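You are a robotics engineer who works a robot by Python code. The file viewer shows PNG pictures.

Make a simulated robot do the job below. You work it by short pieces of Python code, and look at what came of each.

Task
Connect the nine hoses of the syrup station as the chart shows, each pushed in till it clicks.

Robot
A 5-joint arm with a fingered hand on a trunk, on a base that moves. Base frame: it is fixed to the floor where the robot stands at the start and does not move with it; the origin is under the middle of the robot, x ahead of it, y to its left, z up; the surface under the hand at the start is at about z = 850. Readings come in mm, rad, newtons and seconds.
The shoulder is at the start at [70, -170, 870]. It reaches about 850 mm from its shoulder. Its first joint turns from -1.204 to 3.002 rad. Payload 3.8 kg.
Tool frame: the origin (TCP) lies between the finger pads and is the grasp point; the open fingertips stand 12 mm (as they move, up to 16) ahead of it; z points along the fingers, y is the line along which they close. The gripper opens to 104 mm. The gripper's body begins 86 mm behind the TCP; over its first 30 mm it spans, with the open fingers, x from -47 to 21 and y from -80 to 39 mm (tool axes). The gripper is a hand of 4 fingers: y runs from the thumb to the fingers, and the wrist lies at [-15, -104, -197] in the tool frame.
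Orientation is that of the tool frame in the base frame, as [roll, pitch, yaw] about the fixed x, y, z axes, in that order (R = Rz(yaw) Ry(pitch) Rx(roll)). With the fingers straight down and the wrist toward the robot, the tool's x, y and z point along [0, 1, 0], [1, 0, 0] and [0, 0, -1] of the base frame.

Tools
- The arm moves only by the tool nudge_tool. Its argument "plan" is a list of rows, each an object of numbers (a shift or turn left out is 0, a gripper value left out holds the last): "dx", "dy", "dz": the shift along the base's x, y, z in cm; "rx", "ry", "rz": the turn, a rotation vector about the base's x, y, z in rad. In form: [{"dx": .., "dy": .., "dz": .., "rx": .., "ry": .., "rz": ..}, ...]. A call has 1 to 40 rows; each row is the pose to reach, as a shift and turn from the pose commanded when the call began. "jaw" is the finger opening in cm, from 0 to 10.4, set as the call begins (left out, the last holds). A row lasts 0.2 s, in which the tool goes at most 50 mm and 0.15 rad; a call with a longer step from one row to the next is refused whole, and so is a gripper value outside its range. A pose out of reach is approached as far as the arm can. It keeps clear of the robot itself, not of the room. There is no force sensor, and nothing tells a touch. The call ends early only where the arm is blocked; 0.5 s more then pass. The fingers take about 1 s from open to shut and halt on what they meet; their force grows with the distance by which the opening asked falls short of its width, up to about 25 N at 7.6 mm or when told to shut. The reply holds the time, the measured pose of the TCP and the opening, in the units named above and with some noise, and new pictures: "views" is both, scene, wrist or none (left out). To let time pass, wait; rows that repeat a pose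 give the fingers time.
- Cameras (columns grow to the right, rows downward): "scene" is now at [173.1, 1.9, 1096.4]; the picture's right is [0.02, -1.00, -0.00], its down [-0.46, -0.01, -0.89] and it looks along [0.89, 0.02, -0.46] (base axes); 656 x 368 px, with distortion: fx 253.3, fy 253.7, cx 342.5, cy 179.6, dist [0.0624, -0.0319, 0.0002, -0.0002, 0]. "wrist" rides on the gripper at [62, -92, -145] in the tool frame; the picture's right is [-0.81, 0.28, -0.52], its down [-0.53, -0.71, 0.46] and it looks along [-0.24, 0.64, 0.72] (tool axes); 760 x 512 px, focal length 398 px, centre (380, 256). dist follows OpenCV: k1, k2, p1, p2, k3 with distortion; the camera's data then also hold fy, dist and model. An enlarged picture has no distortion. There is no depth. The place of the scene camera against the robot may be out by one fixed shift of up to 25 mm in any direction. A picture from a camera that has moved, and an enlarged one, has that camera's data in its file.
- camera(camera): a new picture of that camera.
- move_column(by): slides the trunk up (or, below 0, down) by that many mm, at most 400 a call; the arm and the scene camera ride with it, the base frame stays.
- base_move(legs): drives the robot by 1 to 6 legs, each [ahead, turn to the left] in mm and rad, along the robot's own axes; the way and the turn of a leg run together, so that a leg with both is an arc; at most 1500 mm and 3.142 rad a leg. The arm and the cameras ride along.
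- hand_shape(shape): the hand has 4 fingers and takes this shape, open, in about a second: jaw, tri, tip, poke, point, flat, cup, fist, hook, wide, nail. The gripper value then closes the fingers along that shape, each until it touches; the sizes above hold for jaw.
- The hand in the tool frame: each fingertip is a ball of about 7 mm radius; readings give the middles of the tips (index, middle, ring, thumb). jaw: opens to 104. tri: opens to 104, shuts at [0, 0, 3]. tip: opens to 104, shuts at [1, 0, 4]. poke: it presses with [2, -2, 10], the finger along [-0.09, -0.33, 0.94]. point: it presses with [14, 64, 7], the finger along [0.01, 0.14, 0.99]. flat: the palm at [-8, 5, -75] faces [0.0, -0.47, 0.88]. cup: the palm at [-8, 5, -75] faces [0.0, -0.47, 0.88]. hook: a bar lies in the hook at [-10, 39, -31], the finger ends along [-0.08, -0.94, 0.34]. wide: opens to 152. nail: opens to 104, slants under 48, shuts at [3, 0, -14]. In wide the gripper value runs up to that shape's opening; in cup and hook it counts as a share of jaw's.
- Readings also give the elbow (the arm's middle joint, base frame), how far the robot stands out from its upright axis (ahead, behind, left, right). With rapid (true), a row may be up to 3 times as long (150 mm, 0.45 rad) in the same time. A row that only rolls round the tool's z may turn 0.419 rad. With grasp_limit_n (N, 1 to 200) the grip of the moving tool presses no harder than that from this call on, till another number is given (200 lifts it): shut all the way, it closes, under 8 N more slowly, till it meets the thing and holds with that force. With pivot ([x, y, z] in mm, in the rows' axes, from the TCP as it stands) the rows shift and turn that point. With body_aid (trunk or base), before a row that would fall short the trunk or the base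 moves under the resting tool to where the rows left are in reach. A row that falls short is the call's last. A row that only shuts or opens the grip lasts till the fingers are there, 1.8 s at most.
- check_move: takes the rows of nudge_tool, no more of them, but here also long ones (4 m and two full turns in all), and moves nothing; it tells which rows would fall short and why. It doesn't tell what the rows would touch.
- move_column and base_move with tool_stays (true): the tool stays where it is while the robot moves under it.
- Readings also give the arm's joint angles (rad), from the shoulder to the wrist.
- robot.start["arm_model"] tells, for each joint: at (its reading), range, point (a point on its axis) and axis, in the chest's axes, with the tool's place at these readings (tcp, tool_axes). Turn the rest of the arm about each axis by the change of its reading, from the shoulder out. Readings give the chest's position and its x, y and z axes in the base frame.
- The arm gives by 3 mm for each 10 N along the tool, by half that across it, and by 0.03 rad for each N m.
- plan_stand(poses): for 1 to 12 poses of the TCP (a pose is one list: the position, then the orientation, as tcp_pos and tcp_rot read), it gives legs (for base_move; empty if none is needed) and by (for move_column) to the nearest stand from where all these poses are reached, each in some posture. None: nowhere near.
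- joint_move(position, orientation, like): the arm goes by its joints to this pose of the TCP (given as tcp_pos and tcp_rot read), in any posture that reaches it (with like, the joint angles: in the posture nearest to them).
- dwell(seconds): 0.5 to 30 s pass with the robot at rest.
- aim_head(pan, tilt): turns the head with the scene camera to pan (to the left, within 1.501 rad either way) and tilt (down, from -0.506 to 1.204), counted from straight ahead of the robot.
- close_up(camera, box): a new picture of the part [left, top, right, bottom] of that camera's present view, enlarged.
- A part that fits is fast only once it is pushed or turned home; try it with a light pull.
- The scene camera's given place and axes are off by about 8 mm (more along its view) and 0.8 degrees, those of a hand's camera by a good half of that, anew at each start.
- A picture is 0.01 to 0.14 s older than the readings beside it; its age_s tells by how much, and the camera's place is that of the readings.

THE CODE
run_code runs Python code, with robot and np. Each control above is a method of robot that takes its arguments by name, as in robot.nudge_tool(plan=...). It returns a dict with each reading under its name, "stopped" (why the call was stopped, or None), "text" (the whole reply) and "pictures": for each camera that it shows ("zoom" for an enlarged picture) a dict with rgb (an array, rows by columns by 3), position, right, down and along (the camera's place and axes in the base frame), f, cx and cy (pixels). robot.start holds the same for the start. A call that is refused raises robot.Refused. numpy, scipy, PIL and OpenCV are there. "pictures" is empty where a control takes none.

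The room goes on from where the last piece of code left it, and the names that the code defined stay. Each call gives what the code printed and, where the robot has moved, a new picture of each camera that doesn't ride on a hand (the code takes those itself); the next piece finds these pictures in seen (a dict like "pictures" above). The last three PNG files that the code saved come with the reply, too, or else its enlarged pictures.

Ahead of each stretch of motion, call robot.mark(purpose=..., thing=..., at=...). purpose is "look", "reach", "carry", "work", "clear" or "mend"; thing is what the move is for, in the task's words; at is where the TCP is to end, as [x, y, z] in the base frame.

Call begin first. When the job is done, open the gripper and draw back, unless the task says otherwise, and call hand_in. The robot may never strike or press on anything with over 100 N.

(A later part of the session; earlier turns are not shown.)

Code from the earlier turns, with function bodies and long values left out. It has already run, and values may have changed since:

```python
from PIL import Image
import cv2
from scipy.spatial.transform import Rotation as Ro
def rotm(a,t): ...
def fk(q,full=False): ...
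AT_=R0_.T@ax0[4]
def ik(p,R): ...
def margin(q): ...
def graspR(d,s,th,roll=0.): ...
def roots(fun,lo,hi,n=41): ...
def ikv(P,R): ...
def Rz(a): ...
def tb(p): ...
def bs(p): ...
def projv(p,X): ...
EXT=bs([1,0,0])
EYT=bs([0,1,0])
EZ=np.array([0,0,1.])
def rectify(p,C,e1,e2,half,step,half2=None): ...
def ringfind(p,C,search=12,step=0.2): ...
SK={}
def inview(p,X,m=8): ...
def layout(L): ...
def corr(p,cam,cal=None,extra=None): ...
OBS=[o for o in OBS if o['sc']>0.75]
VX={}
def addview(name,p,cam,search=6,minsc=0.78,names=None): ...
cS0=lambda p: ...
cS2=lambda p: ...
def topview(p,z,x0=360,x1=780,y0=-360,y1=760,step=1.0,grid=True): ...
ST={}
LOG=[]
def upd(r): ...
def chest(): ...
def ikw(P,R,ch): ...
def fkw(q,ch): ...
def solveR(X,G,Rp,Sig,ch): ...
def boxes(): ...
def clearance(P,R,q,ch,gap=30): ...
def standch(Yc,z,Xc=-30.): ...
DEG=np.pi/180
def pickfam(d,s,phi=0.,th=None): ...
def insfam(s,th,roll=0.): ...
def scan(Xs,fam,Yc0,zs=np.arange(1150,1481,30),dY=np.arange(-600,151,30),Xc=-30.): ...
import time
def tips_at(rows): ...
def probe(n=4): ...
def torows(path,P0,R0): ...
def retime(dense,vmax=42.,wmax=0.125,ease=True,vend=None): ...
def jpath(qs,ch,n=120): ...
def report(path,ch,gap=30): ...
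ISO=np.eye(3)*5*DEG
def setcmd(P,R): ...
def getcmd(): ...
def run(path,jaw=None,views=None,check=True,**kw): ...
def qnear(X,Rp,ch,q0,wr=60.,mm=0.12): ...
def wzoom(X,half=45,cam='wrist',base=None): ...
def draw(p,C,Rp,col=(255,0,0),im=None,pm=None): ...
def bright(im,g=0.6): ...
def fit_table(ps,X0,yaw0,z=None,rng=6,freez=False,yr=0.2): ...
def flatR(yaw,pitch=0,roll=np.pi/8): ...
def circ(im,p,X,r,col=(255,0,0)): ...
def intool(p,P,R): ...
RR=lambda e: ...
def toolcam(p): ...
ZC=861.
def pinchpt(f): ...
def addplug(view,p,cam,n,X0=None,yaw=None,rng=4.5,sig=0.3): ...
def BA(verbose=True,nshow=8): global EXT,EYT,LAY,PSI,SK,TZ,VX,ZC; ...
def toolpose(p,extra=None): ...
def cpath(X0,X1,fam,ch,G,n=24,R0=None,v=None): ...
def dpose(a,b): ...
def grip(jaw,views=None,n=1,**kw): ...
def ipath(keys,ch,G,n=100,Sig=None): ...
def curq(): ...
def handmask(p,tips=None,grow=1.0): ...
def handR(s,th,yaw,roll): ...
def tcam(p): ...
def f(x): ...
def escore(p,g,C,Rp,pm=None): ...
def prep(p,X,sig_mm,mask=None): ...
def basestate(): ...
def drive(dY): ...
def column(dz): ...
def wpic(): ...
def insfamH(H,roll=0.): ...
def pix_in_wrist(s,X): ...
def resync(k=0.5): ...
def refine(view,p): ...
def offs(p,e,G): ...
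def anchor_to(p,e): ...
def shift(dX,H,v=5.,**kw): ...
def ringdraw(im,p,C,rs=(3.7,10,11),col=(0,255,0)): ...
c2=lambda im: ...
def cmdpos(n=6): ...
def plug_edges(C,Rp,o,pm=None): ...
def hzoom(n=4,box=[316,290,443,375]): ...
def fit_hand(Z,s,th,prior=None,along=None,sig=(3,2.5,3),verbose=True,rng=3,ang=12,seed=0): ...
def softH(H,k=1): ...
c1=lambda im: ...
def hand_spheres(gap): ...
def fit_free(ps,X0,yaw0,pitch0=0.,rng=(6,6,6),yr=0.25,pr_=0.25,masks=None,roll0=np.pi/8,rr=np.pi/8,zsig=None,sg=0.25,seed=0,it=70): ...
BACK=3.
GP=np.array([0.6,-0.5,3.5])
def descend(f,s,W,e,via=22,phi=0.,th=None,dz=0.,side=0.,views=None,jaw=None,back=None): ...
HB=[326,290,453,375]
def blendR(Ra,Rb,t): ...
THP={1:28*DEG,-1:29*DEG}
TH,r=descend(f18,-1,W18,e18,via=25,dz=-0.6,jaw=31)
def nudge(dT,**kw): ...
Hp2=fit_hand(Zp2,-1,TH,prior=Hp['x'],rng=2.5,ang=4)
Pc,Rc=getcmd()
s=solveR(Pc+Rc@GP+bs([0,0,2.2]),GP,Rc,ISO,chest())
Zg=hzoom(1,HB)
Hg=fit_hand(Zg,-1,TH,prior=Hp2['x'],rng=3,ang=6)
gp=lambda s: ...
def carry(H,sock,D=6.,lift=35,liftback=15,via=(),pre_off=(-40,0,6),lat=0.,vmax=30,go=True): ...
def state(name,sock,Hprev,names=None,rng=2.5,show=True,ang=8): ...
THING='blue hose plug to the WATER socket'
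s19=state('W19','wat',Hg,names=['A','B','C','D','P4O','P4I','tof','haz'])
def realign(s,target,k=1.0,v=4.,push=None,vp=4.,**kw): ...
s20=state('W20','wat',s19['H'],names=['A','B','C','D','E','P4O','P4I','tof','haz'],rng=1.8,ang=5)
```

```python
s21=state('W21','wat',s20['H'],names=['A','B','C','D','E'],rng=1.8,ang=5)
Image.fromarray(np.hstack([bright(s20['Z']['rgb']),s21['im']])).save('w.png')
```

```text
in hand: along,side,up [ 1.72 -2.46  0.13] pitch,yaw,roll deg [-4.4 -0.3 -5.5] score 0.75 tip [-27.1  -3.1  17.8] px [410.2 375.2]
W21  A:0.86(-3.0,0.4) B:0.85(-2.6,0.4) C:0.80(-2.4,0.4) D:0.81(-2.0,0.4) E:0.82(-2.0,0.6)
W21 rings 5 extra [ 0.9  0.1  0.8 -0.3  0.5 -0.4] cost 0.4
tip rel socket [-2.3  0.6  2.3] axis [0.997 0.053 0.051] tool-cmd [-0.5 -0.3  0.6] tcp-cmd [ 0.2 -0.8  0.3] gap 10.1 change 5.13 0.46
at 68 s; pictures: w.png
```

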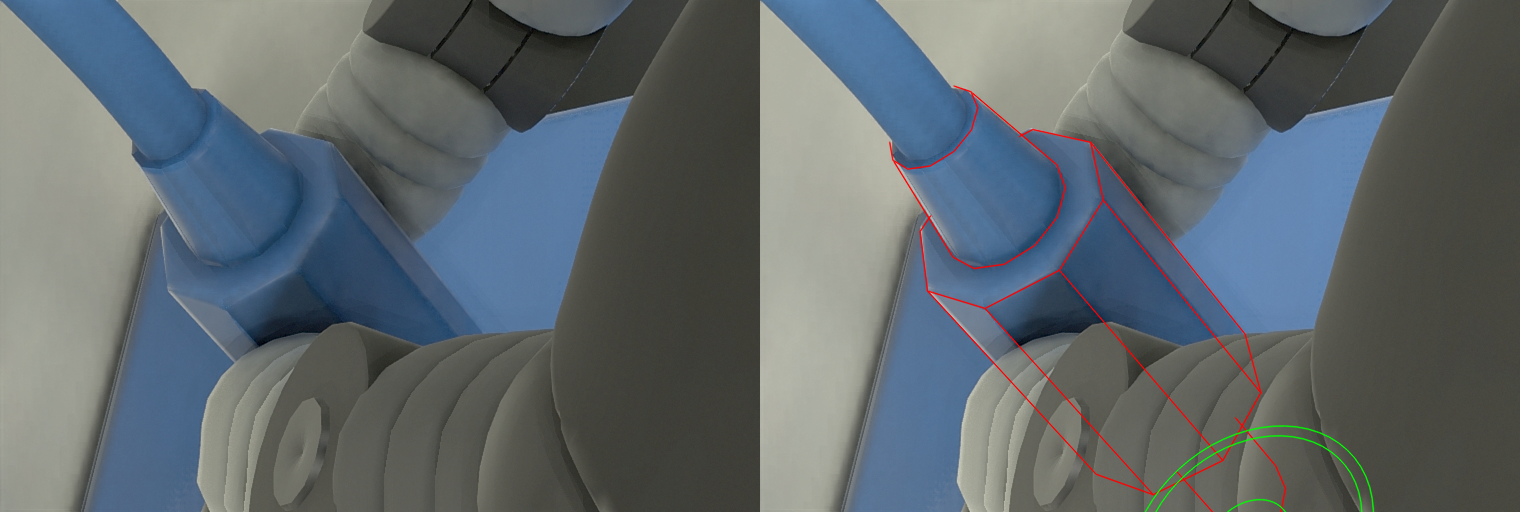

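```python
r=realign(s21,[-1.8,0.1,0],k=0.0,v=3,push=5,vp=3.5)
s22=state('W22','wat',s21['H'],names=['A','B','C','D','E'],rng=2.5,ang=8)
```

```text
turn deg [0. 0. 0.] roll 3.6 shift [ 0.5 -0.5 -2.3] clear (16.3, 'ringKn', 'water')
t 69.5 tcp [ 701.6 -235.   897.1] err [-0.5 -0.8 -0.5] [-5. -7.  3.] gap 10.1 trunk+0 stopped: None
in hand: along,side,up [ 1.75 -2.1  -0.19] pitch,yaw,roll deg [-5.8  0.2 -6.8] score 0.77 tip [-27.3  -2.5  17.4] px [411.2 374.1]
W22  A:0.85(-2.2,-0.2) B:0.85(-2.0,0.0) C:0.81(-1.8,0.0) D:0.80(-1.4,0.0) E:0.81(-1.4,0.2)
W22 rings 5 extra [ 1.3 -0.3  1.1  0.1  0.4 -0.3] cost 0.5
tip rel socket [4.  0.3 0.5] axis [0.995 0.053 0.086] tool-cmd [-1.4 -0.6  0.3] tcp-cmd [-0.5 -0.8 -0.5] gap 10.1 change 4.19 10.30
at 69 s; pictures: scene, w.png
```

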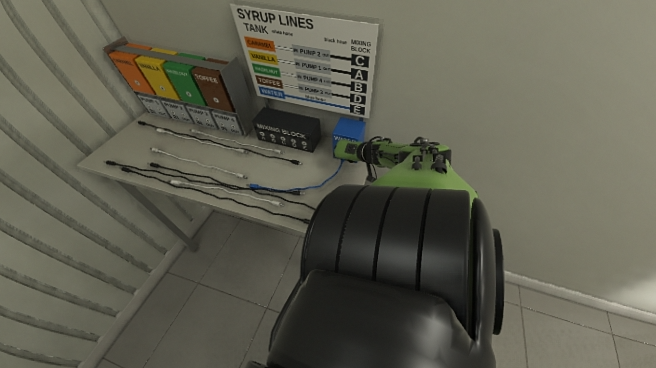

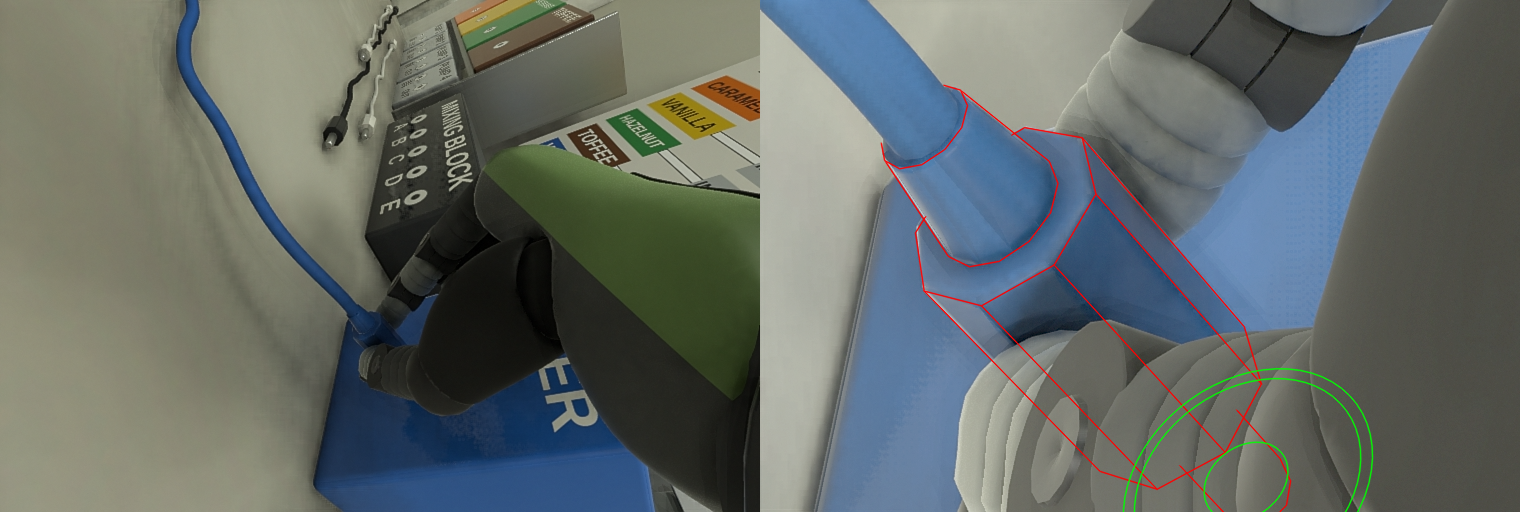

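```python
r=shift([[3,1.2,2.0],[16.5,1.2,2.0]],s22['H'],v=4)
s23=state('W23','wat',s22['H'],names=['A','B','C','D','E'],rng=3,ang=9)
```

```text
Traceback (most recent call last):
  File "code71", line 2, in <module>
    r=shift([[3,1.2,2.0],[16.5,1.2,2.0]],s22['H'],v=4)
  File "code45", line 16, in shift
    dense+=cpath(Xa,X0+bs(k),fam,chest(),H['tip'],n=8);Xa=X0+bs(k)
    ^^^^^^^^^^^^^^^^^^^^^^^^^^^^^^^^^^^^^^^^^^^^^^^^^^
TypeError: 'NoneType' object is not iterable
at 69 s; pictures: none, as the robot has not moved
```

```python
H=s22['H'];Pc,Rc=getcmd();X0=Pc+Rc@H['tip'];print(ST['q'],curq())
for sg in (0.02,1.5,4):
  for dx in (0,4,8,12,16.5):
    s=solveR(X0+bs([dx,1.2,2]),H['tip'],Rc,np.array([EXT*12*DEG,EYT*sg*DEG,EZ*sg*DEG]).T,chest())
    print(sg,dx,None if s is None else (s['q'].round(2),(s['u']*[12,sg,sg]).round(1)))
```

```text
[-0.319  0.955  0.663  0.463  0.513] [-0.307  0.95   0.647  0.475  0.513]
0.02 0 (array([-0.31,  0.95,  0.66,  0.47,  0.52]), array([ 0.2, -0. , -0. ]))
0.02 4 (array([-0.23,  0.92,  0.52,  0.59,  0.49]), array([ 3.8, -0. , -0. ]))
0.02 8 None
0.02 12 None
0.02 16.5 None
1.5 0 (array([-0.32,  0.95,  0.66,  0.47,  0.52]), array([ 0.2, -0. , -0. ]))
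1.5 4 (array([-0.26,  0.93,  0.56,  0.56,  0.5 ]), array([ 2.7, -0.1, -0.1]))
1.5 8 None
1.5 12 None
1.5 16.5 None
4 0 (array([-0.32,  0.95,  0.66,  0.47,  0.52]), array([ 0.1, -0. , -0. ]))
4 4 (array([-0.28,  0.94,  0.6 ,  0.51,  0.5 ]), array([ 1.5, -0.4, -0.4]))
4 8 (array([-0.24,  0.93,  0.55,  0.54,  0.48]), array([ 2.5, -0.8, -1. ]))
4 12 (array([-0.21,  0.92,  0.51,  0.56,  0.47]), array([ 3. , -1.4, -1.7]))
4 16.5 None
at 69 s; pictures: none, as the robot has not moved
```

```python
for yaw in (0,-3,-5):
    R1=Rz(yaw*DEG)@Rc;Xp_=Pc+Rc@GP+bs([16.5,1.2,2]);P1=Xp_-R1@GP
    q,g=ikw(P1,R1,chest());print(yaw,q.round(2),'g %.3f'%g,robot.check_move(plan=torows([dict(P=P1,R=R1)],Pc,Rc))['text'].split('\n')[0])
for a in (0.03,0.05,0.08,-0.03,-0.05,-0.08):
    ax=np.cross(Rc@AT_,chest()[1]@fk(curq(),True)[3][2]);R1=rotm(ax,a)@Rc
    print(a,'g %.3f'%ikw(Pc,R1,chest())[1],robot.check_move(plan=torows([dict(P=Pc,R=R1)],Pc,Rc))['text'].split('\n')[0][:150])
```

```text
0 [-0.14  0.94  0.42  0.6   0.44] g 0.118 would fall short: row 1 (row 1: the arm is stretched; short by 17.0 mm and 0.0 rad; no clear posture reaches the last pose from here; with body_aid the robot looks for a place from which the rows are in reach)
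-3 [-0.22  0.94  0.55  0.48  0.5 ] g 0.046 would fall short: row 1 (row 1: the arm is stretched; short by 10.0 mm and 0.017 rad; no clear posture reaches the last pose from here; with body_aid the robot looks for a place from which the rows are in reach)
-5 [-0.26  0.95  0.61  0.42  0.54] g 0.010 every row is in reach
0.03 g -0.033 every row is in reach
0.05 g -0.058 every row is in reach
0.08 g -0.095 would fall short: row 1 (row 1: the arm is stretched; short by 1.0 mm and 0.07 rad; no clear posture reaches the last pose from here; with body_aid th
-0.03 g 0.048 every row is in reach
-0.05 g 0.077 would fall short: row 1 (row 1: the arm is stretched; short by 1.0 mm and 0.052 rad; no clear posture reaches the last pose from here; with body_aid t
-0.08 g 0.123 would fall short: row 1 (row 1: the arm is stretched; short by 1.0 mm and 0.087 rad; no clear posture reaches the last pose from here; with body_aid t
at 69 s; pictures: scene
```

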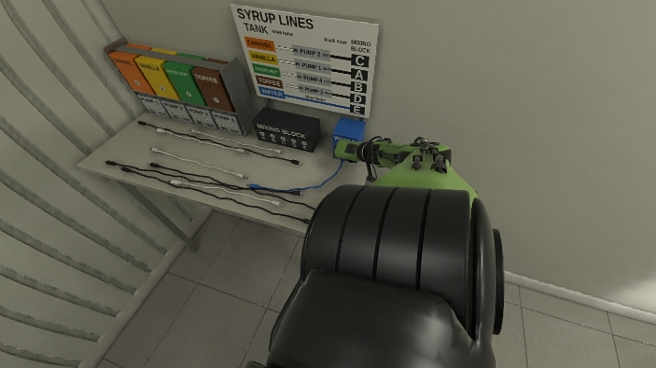

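```python
Sig=np.array([EXT*4*DEG,EYT*0.5*DEG,EZ*3*DEG]).T
Xp0=Pc+Rc@GP
dense=[solveR(Xp0+bs([16.5*t,1.2*min(1,t*4),2*min(1,t*4)]),GP,Rz(-5*DEG*t)@Rc,Sig,chest()) for t in np.linspace(0,1,12)]
print(dense[-1]['u']*[4,.5,3],dense[-1]['q'])
path=retime(dense,vmax=3.5,ease=False);report(path,chest(),10)
r=run(path)
s23=state('W23','wat',s22['H'],names=['A','B','C','D','E'],rng=3,ang=9)
```

```text
[ 0.403 -0.013 -0.38 ] [-0.26   0.945  0.611  0.413  0.542]
rows 5 min clear (0.2, 'ringKn', 'water') min margin 0.58
t 70.8 tcp [ 712.3 -232.   901. ] err [-6.3  0.9  1.4] [8. 2. 8.] gap 9.9 trunk+0 stopped: None
in hand: along,side,up [-1.53 -2.63 -1.18] pitch,yaw,roll deg [-3.8 -3.4 -1.6] score 0.67 tip [-23.5  -4.9  17.4] px [403.9 375. ]
W23  A:0.85(-3.2,0.0) B:0.85(-2.6,0.0) C:0.82(-2.2,0.2) D:0.79(-1.8,0.2) E:0.82(-1.6,0.2)
W23 rings 5 extra [ 1.3  1.   0.9 -0.4  0.1  0. ] cost 0.6
tip rel socket [11.  -1.   0.6] axis [ 0.996 -0.088  0.028] tool-cmd [-7.4  1.4  1.3] tcp-cmd [-6.3  0.9  1.4] gap 9.9 change 1.98 1.67
at 71 s; pictures: scene, w.png
```

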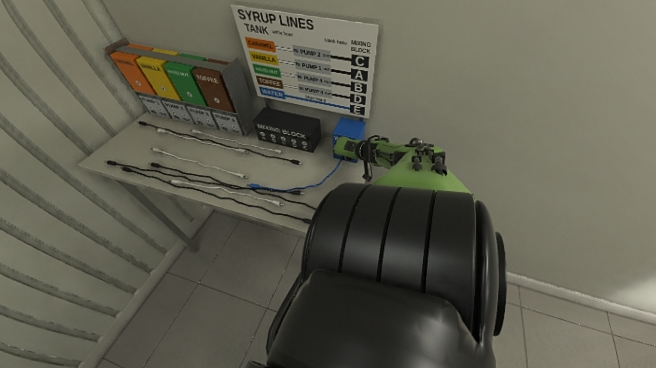

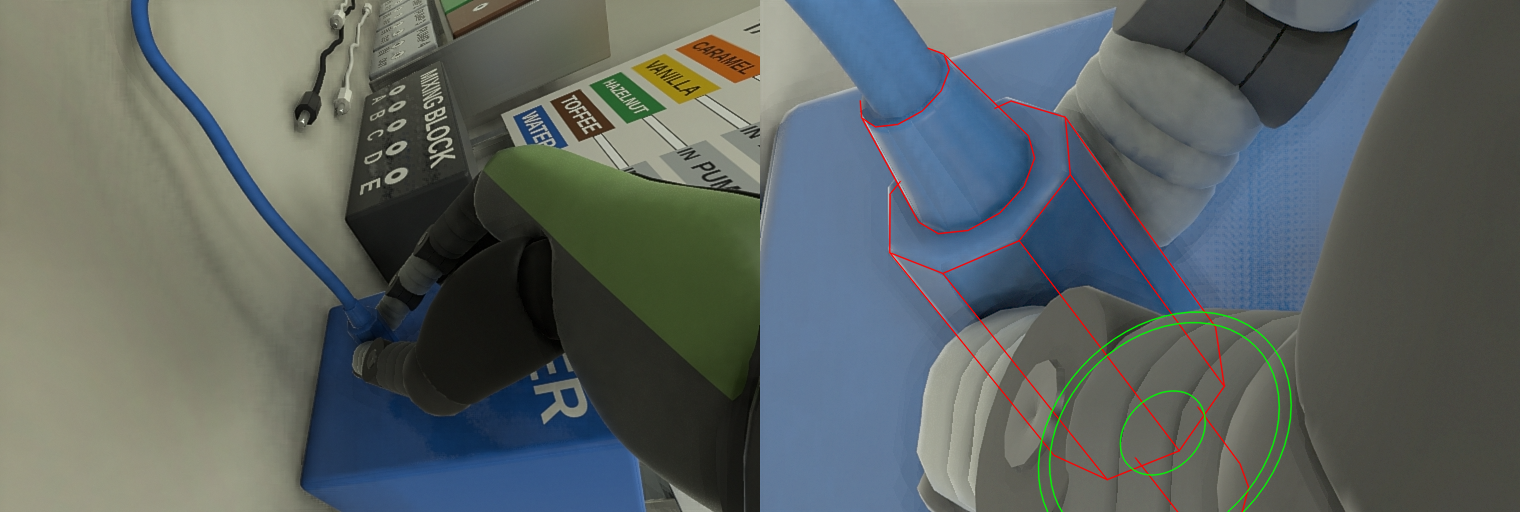

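```python
def pshift(dT,yaw=0.,v=2.,Sig=None,**kw):
    Pc,Rc=getcmd();Xp0=Pc+Rc@GP;Sig=np.array([EXT*4*DEG,EYT*0.5*DEG,EZ*2*DEG]).T if Sig is None else Sig
    dense=[solveR(Xp0+bs(dT)*t,GP,Rz(yaw*DEG*t)@Rc,Sig,chest()) for t in np.linspace(0,1,6)]
    return run(retime(dense,vmax=v,ease=False),**kw)
r=pshift([-0.5,-3.5,0.3])
s24=state('W24','wat',s23['H'],names=['A','B','C','D','E'],rng=3,ang=9)
```

```text
NOT RUN: would fall short: row 2 (row 2: the arm is stretched; short by 3.0 mm and 0.017 rad; no clear posture reaches the last pose from here; with body_aid the robot looks for a place from which the rows are in reach)
fingertips at the last pose, as now bent (base frame): [[676.0, -333.0, 898.0], [648.0, -356.0, 952.0], [657.0, -363.0, 966.0], [670.0, -355.0, 893.0]]
in hand: along,side,up [-1.46 -2.27 -1.69] pitch,yaw,roll deg [-2.6 -2.6 -3.6] score 0.70 tip [-23.   -4.1  18.5] px [402.3 373.6]
W24  A:0.85(-3.2,0.0) B:0.85(-2.6,0.0) C:0.83(-2.2,0.2) D:0.79(-1.8,0.2) E:0.82(-1.6,0.0)
W24 rings 5 extra [ 1.   0.9  1.  -0.3  0.1  0.2] cost 0.8
tip rel socket [11.2  0.1 -0.2] axis [ 0.998 -0.068  0.011] tool-cmd [-7.4  1.4  1.4] tcp-cmd [-6.3  0.9  1.4] gap 9.9 change 3.73 2.04
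at 71 s; pictures: scene, w.png
```

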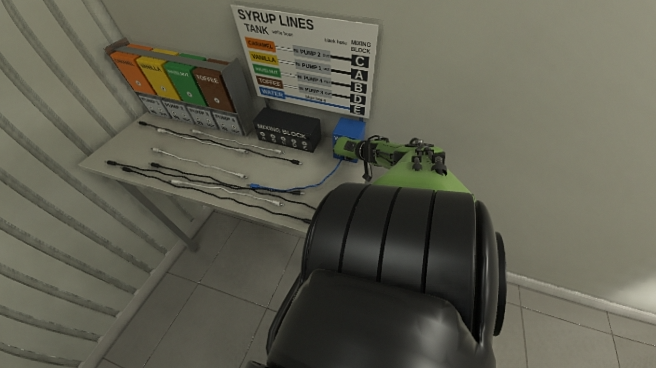

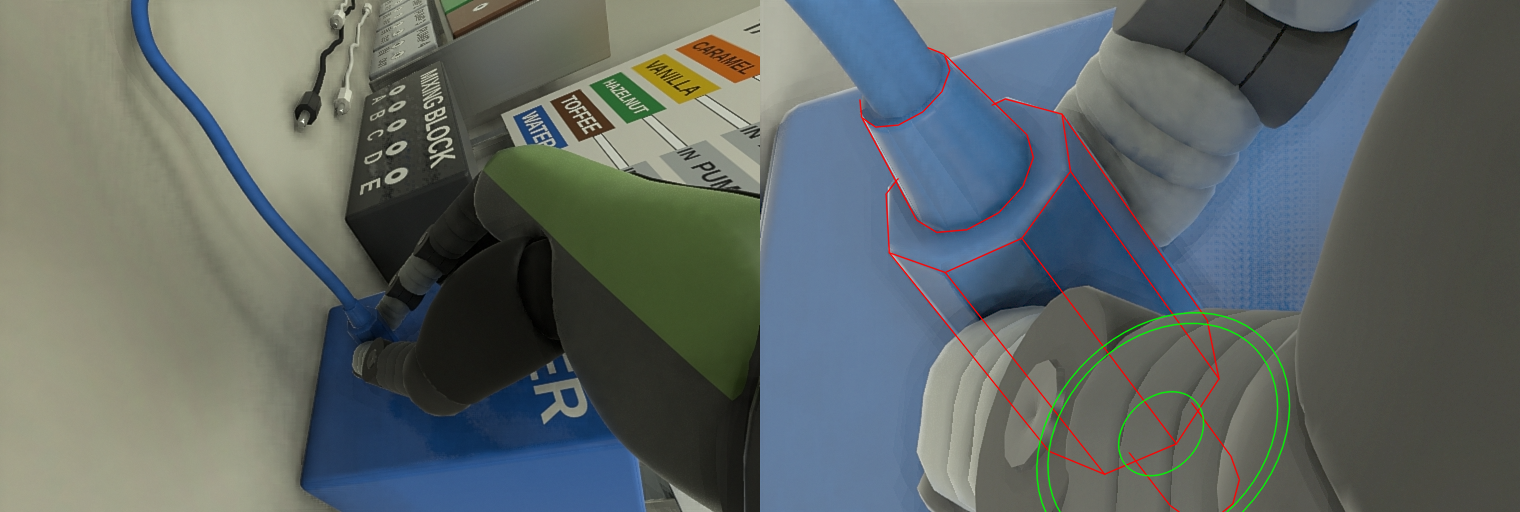

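```python
Pc,Rc=getcmd();Xp0=Pc+Rc@GP;print(curq(),ST['q'],ikw(Pc,Rc,chest())[1],ikw(ST['P'],ST['R'],chest()))
def chk(P,R):return robot.check_move(plan=torows([dict(P=P,R=R)],*getcmd()))['text'].split('\n')[0][:100]
for dT in ([0,0,0],[-0.5,-3.5,0.3],[3,-3.5,0.3]):
  for yaw in (1,0,-1,-2,-3,-4,-6):
    R1=Rz(yaw*DEG)@Rc;P1=Xp0+bs(dT)-R1@GP
    print(dT,yaw,'g %.3f'%ikw(P1,R1,chest())[1],chk(P1,R1))
print('true cmd - mine',tb(cmdpos(3)-Pc))
```

```text
[-0.19   0.931  0.523  0.459  0.501] [-0.26   0.942  0.618  0.417  0.543] 0.04245461029195491 (array([-0.246,  0.938,  0.597,  0.431,  0.533]), np.float64(0.007172574725645384))
[0, 0, 0] 1 g 0.063 every row is in reach
[0, 0, 0] 0 g 0.042 every row is in reach
[0, 0, 0] -1 g 0.024 every row is in reach
[0, 0, 0] -2 g 0.008 every row is in reach
[0, 0, 0] -3 g -0.007 every row is in reach
[0, 0, 0] -4 g -0.021 would fall short: row 1 (row 1: the arm is stretched; short by 1.0 mm and 0.052 rad; no clear postur
[0, 0, 0] -6 g -0.045 would fall short: row 1 (row 1: the arm is stretched; short by 1.0 mm and 0.087 rad; no clear postur
[-0.5, -3.5, 0.3] 1 g 0.049 every row is in reach
[-0.5, -3.5, 0.3] 0 g 0.029 every row is in reach
[-0.5, -3.5, 0.3] -1 g 0.011 every row is in reach
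[-0.5, -3.5, 0.3] -2 g -0.005 every row is in reach
[-0.5, -3.5, 0.3] -3 g -0.019 would fall short: row 1 (row 1: the arm is stretched; short by 3.0 mm and 0.035 rad; no clear postur
[-0.5, -3.5, 0.3] -4 g -0.032 would fall short: row 1 (row 1: the arm is stretched; short by 3.0 mm and 0.052 rad; no clear postur
[-0.5, -3.5, 0.3] -6 g -0.056 would fall short: row 1 (row 1: the arm is stretched; short by 4.0 mm and 0.087 rad; no clear postur
[3, -3.5, 0.3] 1 g 0.077 would fall short: row 1 (row 1: the arm is stretched; short by 3.0 mm and 0.017 rad; no clear postur
[3, -3.5, 0.3] 0 g 0.053 every row is in reach
[3, -3.5, 0.3] -1 g 0.033 every row is in reach
[3, -3.5, 0.3] -2 g 0.015 every row is in reach
[3, -3.5, 0.3] -3 g -0.001 every row is in reach
[3, -3.5, 0.3] -4 g -0.015 every row is in reach
[3, -3.5, 0.3] -6 g -0.040 would fall short: row 1 (row 1: the arm is stretched; short by 3.0 mm and 0.087 rad; no clear postur
true cmd - mine [ 0.191  0.21  -0.013]
at 71 s; pictures: scene
```

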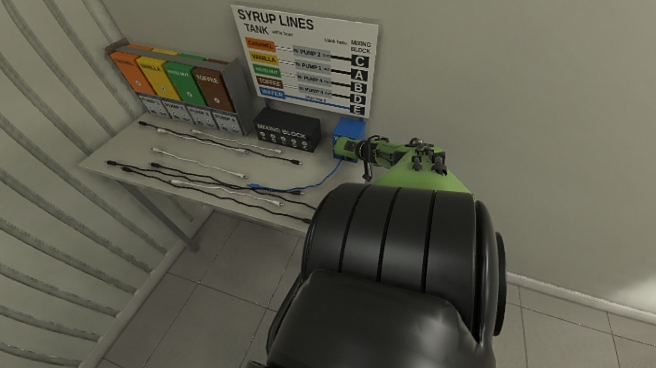

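```python
for L in LOG[-22:]:print(L['t'],tb(L['CP']).round(1),tb(L['CR'][:,2]*1e3).round(1)[:2],'hd %.4f'%np.arctan2(L['CR'][1,0],L['CR'][0,0]),L['xyh'],L['trunk'])
```

```text
28.1 [ -22.  -235.5 1420.4] [0.3 0. ] hd 1.4362 [ -57.6   -232.7      1.439] [-872.0, 68.0]
29.6 [ -21.9 -235.6 1420.4] [0.3 0. ] hd 1.4362 [ -57.6   -232.7      1.439] [-872.0, 68.0]
33.3 [ -21.9 -235.6 1420.4] [ 0.3 -0.1] hd 1.4362 [ -57.6   -232.7      1.439] [-872.0, 68.0]
35.7 [ -19.4 -514.8 1419. ] [0.3 2. ] hd 1.4109 [ -99.7   -507.       1.405] [-873.0, 67.0]
37.3 [ -20.3 -518.1 1419.8] [ 0.3 -0.1] hd 1.4115 [ -99.7   -507.       1.407] [-873.0, 67.0]
39.0 [ -20.3 -518.1 1419.8] [ 0.4 -0. ] hd 1.4114 [ -99.7   -507.       1.407] [-873.0, 67.0]
40.1 [ -22.8 -517.7 1420.6] [-0.8  0.1] hd 1.4119 [ -99.7   -507.       1.407] [-873.0, 67.0]
41.3 [ -23.1 -516.8 1419.5] [-1.7 -0.1] hd 1.4115 [ -99.7   -507.       1.407] [-873.0, 67.0]
42.1 [ -22.7 -517.1 1419.5] [-1.4 -0.3] hd 1.4113 [ -99.7   -507.1      1.407] [-873.0, 67.0]
43.0 [ -21.2 -517.1 1421. ] [-0.3  0.3] hd 1.4113 [ -99.7   -507.       1.407] [-873.0, 67.0]
47.1 [ -20.  -517.6 1421.5] [ 0.3 -0.3] hd 1.4114 [ -99.7   -507.       1.407] [-873.0, 67.0]
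49.0 [ -20.  -517.3 1421.5] [ 0.3 -0.1] hd 1.4114 [ -99.7   -507.       1.407] [-873.0, 67.0]
50.7 [ -20.  -517.3 1421.5] [ 0.3 -0.1] hd 1.4114 [ -99.7   -507.       1.407] [-873.0, 67.0]
54.2 [ -20.  -517.3 1421.5] [ 0.3 -0.1] hd 1.4114 [ -99.7   -507.       1.407] [-873.0, 67.0]
60.6 [ -21.1 -516.8 1420.5] [-0.1 -0.1] hd 1.4115 [ -99.7   -507.       1.407] [-873.0, 67.0]
61.1 [ -21.5 -517.  1420.5] [-0.4 -0.4] hd 1.4114 [ -99.7   -507.       1.407] [-873.0, 67.0]
61.8 [ -21.3 -516.8 1420.4] [-0.3 -0.1] hd 1.4115 [ -99.7   -507.       1.407] [-873.0, 67.0]
63.1 [ -21.  -516.9 1420.5] [-0.1 -0.2] hd 1.4114 [ -99.7   -507.       1.407] [-873.0, 67.0]
65.8 [ -20.  -515.9 1419.9] [0.4 0.1] hd 1.4114 [ -99.7   -507.       1.407] [-873.0, 67.0]
68.1 [ -20.  -515.9 1419.9] [0.3 0. ] hd 1.4114 [ -99.7   -507.       1.407] [-873.0, 67.0]
69.5 [ -20.2 -516.4 1420.8] [-0.2  0.1] hd 1.4116 [ -99.7   -507.       1.407] [-873.0, 67.0]
70.8 [ -25.5 -518.2 1421.4] [-3.7 -0.9] hd 1.4118 [ -99.7   -507.1      1.407] [-873.0, 67.0]
at 71 s; pictures: none, as the robot has not moved
```

```python
def tilt():return tb(ST['CR'][:,2])[:2]*1e3-[0.3,0]
def force():return round(float(-tilt()[0]*7.5),1)
def chest():
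    t=tilt()*1e-3;CP=ST['CP']-bs([t[0],t[1],0])*ST['CP'][2]*0.95
    return CP,Ro.from_rotvec(np.cross(bs([t[0],t[1],0]),EZ)).as_matrix()@ST['CR']
_run=run
def run(path,**kw):
    r=_run(path,**kw)
    if r is not None:print('   push %.0f N, side lean %.1f'%(force(),tilt()[1]))
    return r
print(ikw(*getcmd(),chest()),tb(chest()[0]))
r=pshift([-0.5,-3.2,0.3])
s24=state('W24b','wat',s23['H'],names=['A','B','C','D','E'],rng=3,ang=9)
```

```text
(array([-0.255,  0.944,  0.607,  0.415,  0.538]), np.float64(0.002375051616582284)) [ -20.054 -517.062 1421.4  ]
t 71.4 tcp [ 712.5 -232.4  900.9] err [-5.6  3.7  1. ] [6. 3. 6.] gap 9.9 trunk+0 stopped: None
   push 23 N, side lean 0.1
in hand: along,side,up [-0.86 -1.81 -1.82] pitch,yaw,roll deg [-4.  -3.3 -2.7] score 0.67 tip [-23.8  -4.   18.2] px [403.9 374. ]
W24b  A:0.83(-1.2,-0.6) B:0.82(-1.2,-0.2) C:0.80(-1.2,0.2) D:0.80(-1.0,0.4) E:0.79(-1.2,0.8)
W24b rings 5 extra [ 4.1  1.   0.6  0.1  0.1 -1.2] cost 3.1
tip rel socket [12.  -0.6  1.1] axis [ 0.996 -0.086  0.031] tool-cmd [-6.6  4.   1.8] tcp-cmd [-5.6  3.7  1. ] gap 9.9 change 0.55 0.66
at 71 s; pictures: scene, w.png
```

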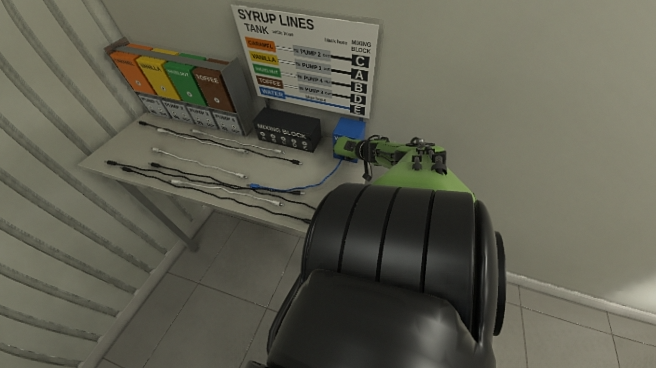

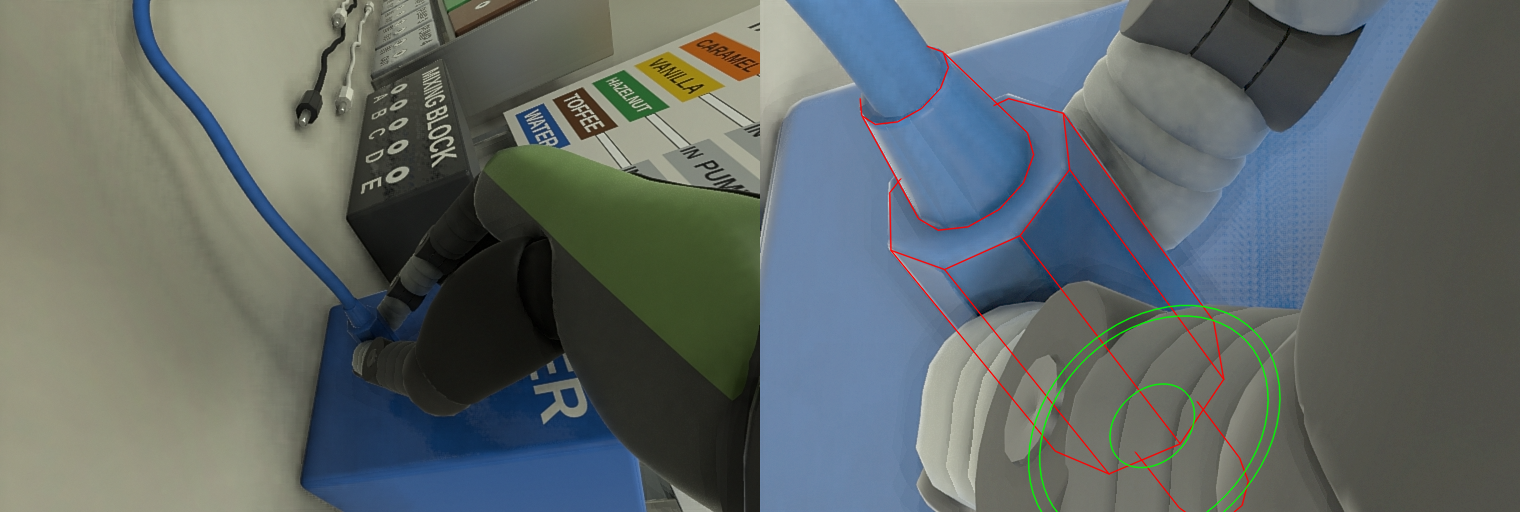

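```python
r=pshift([1.0,-3.0,0.3])
s25=state('W25','wat',s24['H'],names=['A','B','C','D','E'],rng=3,ang=9)
```

```text
t 72.1 tcp [ 715.6 -233.6  901.1] err [-3.5  5.4  0.9] [9. 6. 9.] gap 9.4 trunk+0 stopped: None
   push 11 N, side lean 0.8
in hand: along,side,up [-0.44 -1.77 -0.98] pitch,yaw,roll deg [-2.6  0.2 -3.2] score 0.66 tip [-24.3  -2.2  18.4] px [405.3 371.2]
W25  A:0.82(-0.8,-0.6) B:0.82(-0.8,-0.4) C:0.79(-1.0,-0.2) D:0.80(-1.0,-0.2) E:0.80(-1.0,-0.2)
W25 rings 5 extra [ 1.5  0.1 -0.2 -0.2  0.4 -0.1] cost 0.6
tip rel socket [16.  -0.2  0.9] axis [ 1.    -0.016  0.02 ] tool-cmd [-4.2  5.5  0.8] tcp-cmd [-3.5  5.4  0.9] gap 9.4 change 4.13 2.70
at 72 s; pictures: scene, w.png
```

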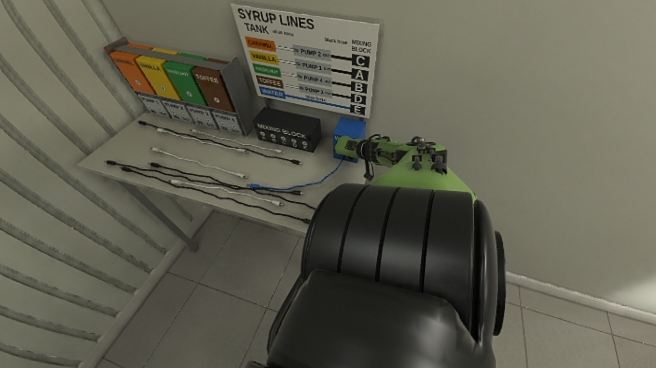

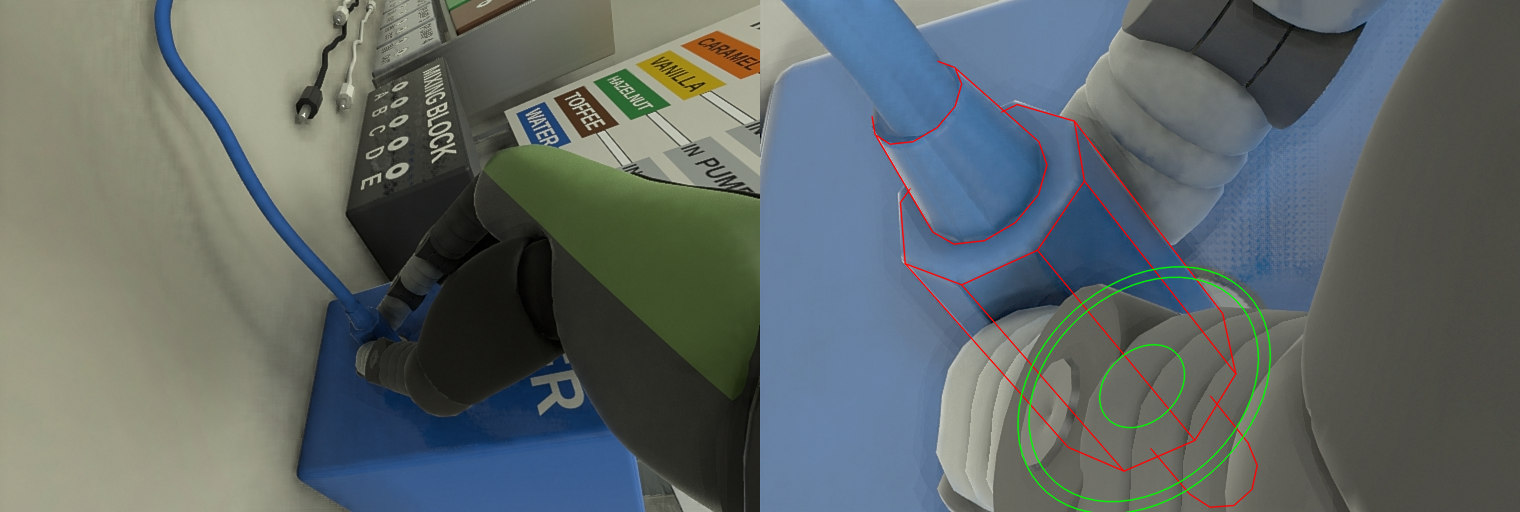

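```python
r=pshift([-7.5,4.5,0.3],v=4)
s26=state('W26','wat',s25['H'],names=['A','B','C','D','E'],rng=3,ang=6)
```

```text
t 73.0 tcp [ 714.5 -233.5  899.9] err [ 2.8  0.9 -0.7] [ 0. -2.  0.] gap 8.9 trunk+0 stopped: None
   push -9 N, side lean 0.7
in hand: along,side,up [ 0.65 -1.95 -0.99] pitch,yaw,roll deg [-1.1  1.1 -3.5] score 0.67 tip [-24.8  -1.9  19.6] px [404.9 371.7]
W26  A:0.82(-0.6,-0.6) B:0.83(-0.6,-0.6) C:0.80(-0.6,-0.4) D:0.78(-0.4,-0.4) E:0.80(-0.4,-0.2)
W26 rings 5 extra [ 1.3 -0.3  0.1 -0.2 -0.1  0. ] cost 0.4
tip rel socket [15.7  0.3  0.1] axis [1.    0.007 0.006] tool-cmd [1.9 1.1 0.2] tcp-cmd [ 2.8  0.9 -0.7] gap 8.9 change 0.61 1.01
at 73 s; pictures: scene, w.png
```

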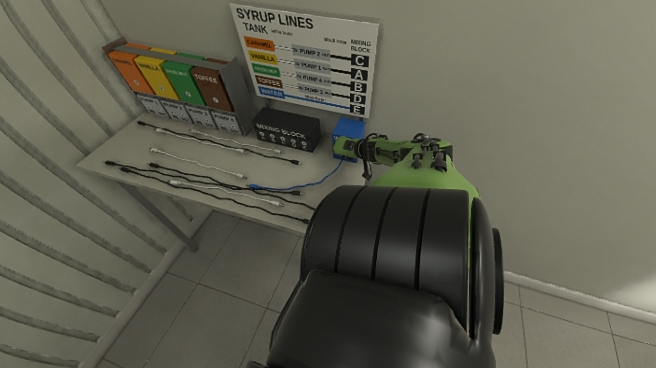

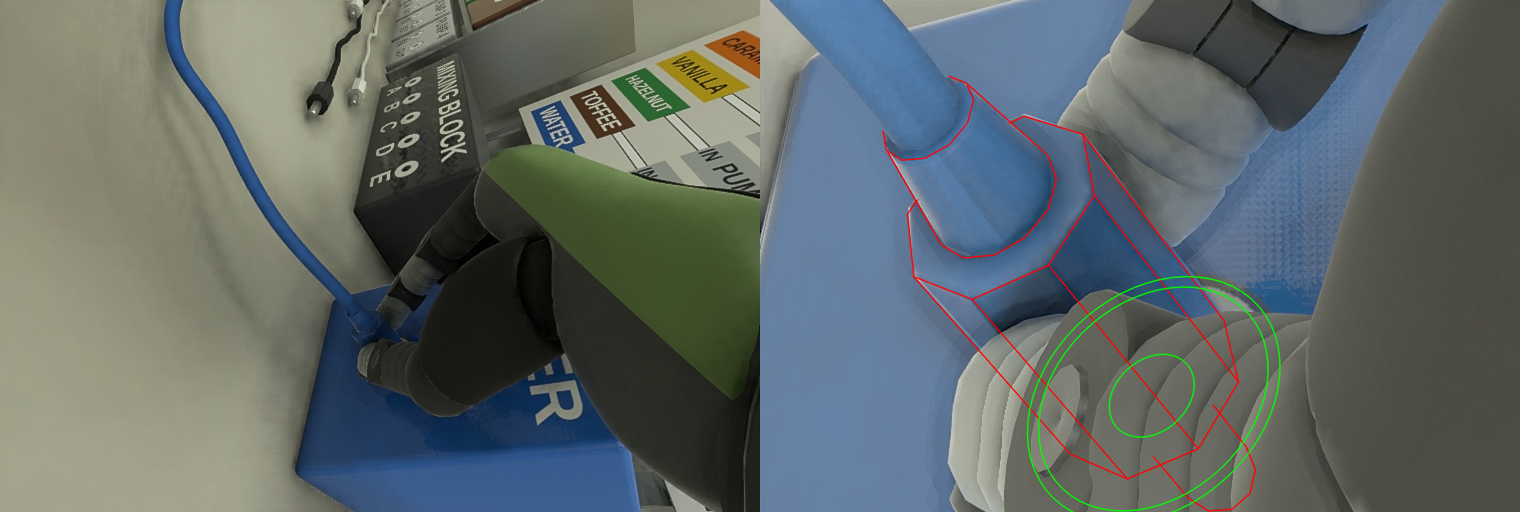

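```python
def szoom(box,name=None):
    z=robot.close_up(camera='scene',box=box)['pictures']['zoom'];z['hd']=ST['xyh'][2]
    if name:Image.fromarray(bright(z['rgb'],0.75)).save(name)
    return z
Sx=dict(seen['scene']);Sx['hd']=ST['xyh'][2]
addview('S26',szoom([250,110,360,172]),'scene',search=12,names=['A','B','C','D','E'],minsc=0.7)
addview('S26',szoom([110,55,260,140]),'scene',search=12,minsc=0.7)
keep={'S0','S1','S2','W0','W2','W3','W4','W5','W8','W9','W10','W16','W18','W19','W20','S26'}
OBS=[o for o in OBS if o['view'] in keep]
BA(nshow=20)
z=szoom([205,155,315,217],'z1.png');pz=corr(z,'scene',extra=VX['S26'])
Image.fromarray(bright(topview(pz,ZC,400,640,-200,200,0.4),0.75)).save('top.png')
```

```text
S26  A:0.80(2.4,-4.4) B:0.79(2.4,-4.4) C:0.78(2.2,-4.6) D:0.78(2.0,-4.6) E:0.79(1.8,-4.6)
S26  car:0.88(2.8,-3.0) van:0.87(2.8,-3.2) haz:0.79(3.0,-3.4) tof:0.78(2.8,-3.6) P1I:0.86(2.6,-3.2) P1O:0.85(2.8,-3.2) P2I:0.85(2.8,-3.4) P2O:0.85(2.8,-3.4) P3I:0.85(2.8,-3.6) P3O:0.84(2.8,-3.6) P4I:0.85(2.6,-3.8) P4O:0.83(2.6,-3.8)
LAY [  -0.153  729.638  729.55   729.522  729.624  633.905  119.612   25.895  895.849 1015.751  117.296   45.866 -234.276  895.921] psi -0.1535 cost 45.5 ZC 858.91 +- 0.81
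cal {'scene': array([ 2.86 ,  6.549,  2.531, -2.583, -1.152,  1.883,  2.956,  0.318, -9.269]), 'wrist': array([-7.77 , -3.317,  1.272, -1.412, -2.394,  1.833])}
 sd [1.444 1.101 1.241 0.668 0.587 0.846]
tip [-0.477 -0.709]
tip [-0.135  1.132]
S0 n 23 rms mm 0.42 [-0.023  0.856  0.861  0.141  0.59  -0.34 ]
S1 n 5 rms mm 0.14 [-0.987  0.026 -4.733  0.226 -0.711 -0.049]
S2 n 21 rms mm 0.18 [ 0.585 -0.266  1.334  0.188  0.743 -0.095]
W0 n 11 rms mm 0.15 [-1.477 -0.153  1.305 -0.01  -0.398 -0.938]
W3 n 11 rms mm 0.16 [-0.149  0.261  1.28  -0.373  0.198  0.226]
W4 n 8 rms mm 0.41 [ 4.299  0.634 -2.372  0.416 -0.049 -0.125]
W2 n 12 rms mm 0.14 [-0.073  0.289  1.304 -0.361  0.235  0.186]
W5 n 4 rms mm 0.21 [-0.572  0.371  0.827  0.412  0.331  0.5  ]
W8 n 11 rms mm 0.28 [ 1.287 -2.593 -1.931 -0.205  0.141  0.73 ]
W9 n 3 rms mm 0.18 [ 0.08   0.239  0.84  -0.094  0.631  0.191]
W10 n 5 rms mm 0.09 [ 0.252  0.307 -0.636  0.137 -0.229 -0.486]
W16 n 1 rms mm 0.07 [-0.518  0.289 -1.815 -0.417 -1.197 -0.042]
W18 n 5 rms mm 0.10 [ 0.401  0.377  0.878 -0.05  -0.337 -0.378]
W19 n 5 rms mm 0.10 [ 0.435 -0.202 -0.63  -0.086  0.305  0.187]
W20 n 6 rms mm 0.07 [ 0.546  0.077  0.777 -0.421  0.22  -0.078]
S26 n 17 rms mm 0.12 [-0.089 -1.797  0.716  0.503 -0.679  0.456]
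at 73 s; pictures: z1.png, top.png
```

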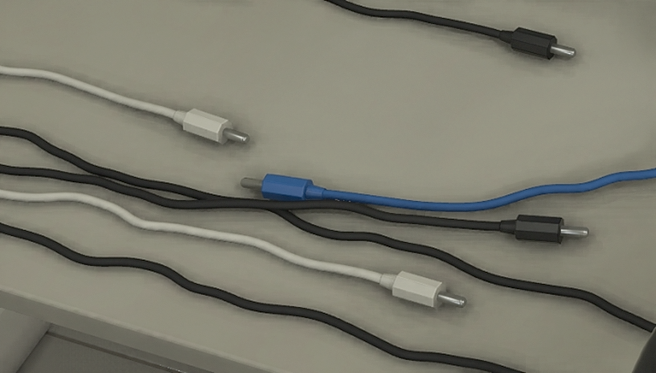

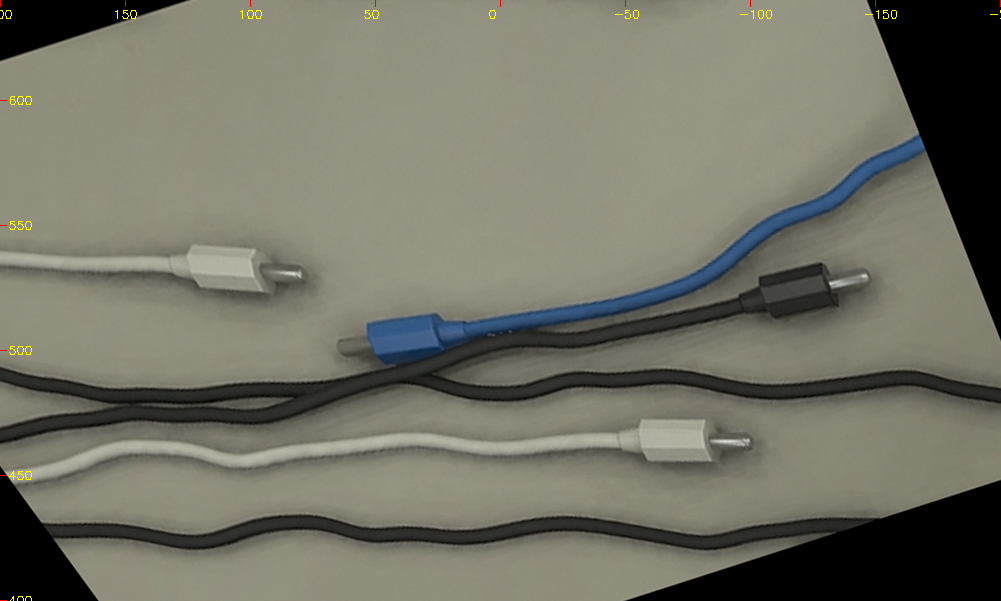

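```python
ZC=858.5;TZ=850.5
def ins_eval(sock,s,th,ch,H=None,rollpref=None):
    e=handR(s,th,0,0)[:,0];tip=GP+e*(16+16.5)
    fam=insfam(s,th,(10*DEG if s>0 else 0) if rollpref is None else rollpref*DEG)
    X=SK[sock]+19*EXT
    q,g=ikw(X-fam[0]@tip,fam[0],ch)
    if q is None or abs(g)>0.5:return None
    so=[solveR(SK[sock]+d*EXT,tip,*fam,ch) for d in (21,-45)]
    if any(x is None for x in so):return None
    m=min(margin(x['q']) for x in so)
    if m<0.12 or so[0]['q'][2]<0.7:return None
    dr=0
    for ax in (EZ,-EZ,EYT,-EYT):
        x=solveR(SK[sock]+21*EXT,tip,rotm(ax,7*DEG)@so[0]['R'],fam[1],ch)
        if x is None or margin(x['q'])<0.04:return None
        dr=max(dr,abs(x['u'][0]*12))
    fin=solveR(SK[sock]+16*EXT,tip,*fam,ch);cl=clearance(fin['P'],fin['R'],fin['q'],ch,10)
    if cl[0]<2:return None
    roll=fin['u'][0]*12+((10 if s>0 else 0) if rollpref is None else rollpref)
    return dict(cost=(fin['u'][0]*12/12)**2+(dr/14)**2+max(0,0.95-so[0]['q'][2])**2*20+max(0,0.3-m)**2*30,roll=round(roll),dr=round(dr),q=fin['q'].round(2),cl=cl)
def pick_eval(X,yaw,s,ch,phi=0.):
    d=bs([np.cos(yaw),np.sin(yaw),0]);fam=pickfam(d,s,phi);X=bs([X[0],X[1],ZC])-d*BACK
    q,g=ikw(X-fam[0]@GP,fam[0],ch)
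    if q is None or abs(g)>0.3:return None
    so=[solveR(X-fam[0][:,2]*k,GP,*fam,ch) for k in (0,50)]
    if any(x is None for x in so):return None
    m=min(margin(x['q']) for x in so)
    if m<0.1 or so[0]['q'][2]<0.55:return None
    u=so[0]['u']
    return dict(cost=u@u+max(0,0.25-m)**2*30,th=round(np.arcsin(so[0]['R'][:,2]@d)/DEG,1),dev=(u*[3,1,1.5]).round(1),q=so[0]['q'].round(2),cl=clearance(so[0]['P'],so[0]['R'],so[0]['q'],ch,28))
def plan_stands(X,yaw,s,sock,n=6,rollpref=None,phi=0.,wb=1.0,wc=1.0):
    Xc,Y0,_=basestate();z0=chest()[0][2]
    zs=np.unique(np.clip(z0+np.arange(-330,331,30),0,1484));zs=zs[zs>1100]
    y1=Y0+25*np.round((X[1]-70-Y0)/25);y2=Y0+25*np.round((tb(SK[sock])[1]-70-Y0)/25)
    A=[(y,z,r) for y in y1+np.arange(-550,226,25) if y<400 for z in zs for r in [pick_eval(X,yaw,s,standch(y,z,Xc),phi)] if r and r['cost']<3]
    B=[(y,z,r) for y in y2+np.arange(-500,1,25) if y<400 for z in zs for r in [ins_eval(sock,s,THP[s],standch(y,z,Xc),rollpref=rollpref)] if r]
    mv=lambda a,b:(wb*(1.2+abs(a[0]-b[0])/250) if abs(a[0]-b[0])>1 else 0)+(wc*(1.0+abs(a[1]-b[1])/150) if abs(a[1]-b[1])>1 else 0)
    res=sorted([(a[2]['cost']+b[2]['cost']+0.6*mv((Y0,z0),a)+mv(a,b),i,j) for i,a in enumerate(A) for j,b in enumerate(B)])[:n]
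    print('now',round(Y0),round(z0),len(A),len(B))
    for c,i,j in res:
        a,b=A[i],B[j];print('%.1f pick Y%.0f z%.0f th%s dev%s q%s %s | ins Y%.0f z%.0f roll%d dr%d q%s %s'%(c,a[0],a[1],a[2]['th'],a[2]['dev'],a[2]['q'],a[2]['cl'],b[0],b[1],b[2]['roll'],b[2]['dr'],b[2]['q'],b[2]['cl']))
    return [(A[i][:2],B[j][:2]) for c,i,j in res]
t0=time.time()
pl=plan_stands([528,38],92*DEG,1,'E');print(time.time()-t0)
```

```text
now -516 1420 31 0
3.8563218116760254
at 73 s; pictures: none, as the robot has not moved
```

```python
th=THP[1];e=handR(1,th,0,0)[:,0];tip=GP+e*32.5;fam=insfam(1,th,10*DEG)
for z in (1240,1300,1360,1420):
  for y in range(-516,-200,50):
    ch=standch(y,z,-21)
    s=solveR(SK['E']+16*EXT,tip,*fam,ch)
    if s is None:continue
    drs=[]
    for ax in (EZ,-EZ,EYT,-EYT):
        x=solveR(SK['E']+21*EXT,tip,rotm(ax,7*DEG)@s['R'],fam[1],ch);drs.append(None if x is None else round(x['u'][0]*12))
    s2=solveR(SK['E']-45*EXT,tip,*fam,ch)
    print(z,y,'roll %.0f'%(s['u'][0]*12+10),None if s2 is None else round(s2['u'][0]*12+10),s['q'].round(2),drs,clearance(s['P'],s['R'],s['q'],ch,10))
```

```text
1240 -416 roll 6 0 [ 0.66  0.91  0.69 -1.77  2.6 ] [-4, None, 2, 1] (19.3, 'idxDIP', 'mix')
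1240 -366 roll -3 -9 [ 0.52  0.95  0.78 -1.88  2.56] [-4, 5, 1, 2] (19.3, 'idxDIP', 'mix')
1240 -316 roll -13 None [ 0.37  0.98  0.85 -1.96  2.52] [-4, 5, 1, 2] (19.3, 'idxDIP', 'mix')
1300 -416 roll 9 2 [ 0.67  0.86  0.5  -1.56  2.66] [-4, None, None, 2] (19.3, 'idxDIP', 'mix')
1300 -366 roll 0 -7 [ 0.53  0.89  0.62 -1.68  2.63] [-4, None, None, 2] (19.3, 'idxDIP', 'mix')
1300 -316 roll -9 -15 [ 0.39  0.91  0.7  -1.77  2.6 ] [-3, None, 1, 2] (19.3, 'idxDIP', 'mix')
1300 -266 roll -18 None [ 0.26  0.94  0.75 -1.84  2.57] [-3, None, 0, 3] (19.3, 'idxDIP', 'mix')
1360 -366 roll 6 -3 [ 0.59  0.84  0.36 -1.4   2.69] [-4, None, None, 2] (19.3, 'idxDIP', 'mix')
1360 -316 roll -3 -11 [ 0.45  0.85  0.47 -1.52  2.67] [-3, None, None, 2] (19.3, 'idxDIP', 'mix')
1360 -266 roll -11 -18 [ 0.32  0.87  0.55 -1.6   2.65] [-3, None, None, 3] (19.3, 'idxDIP', 'mix')
1360 -216 roll -19 -26 [ 0.2   0.88  0.59 -1.66  2.64] [-3, None, 0, 3] (19.3, 'idxDIP', 'mix')
at 73 s; pictures: none, as the robot has not moved
```

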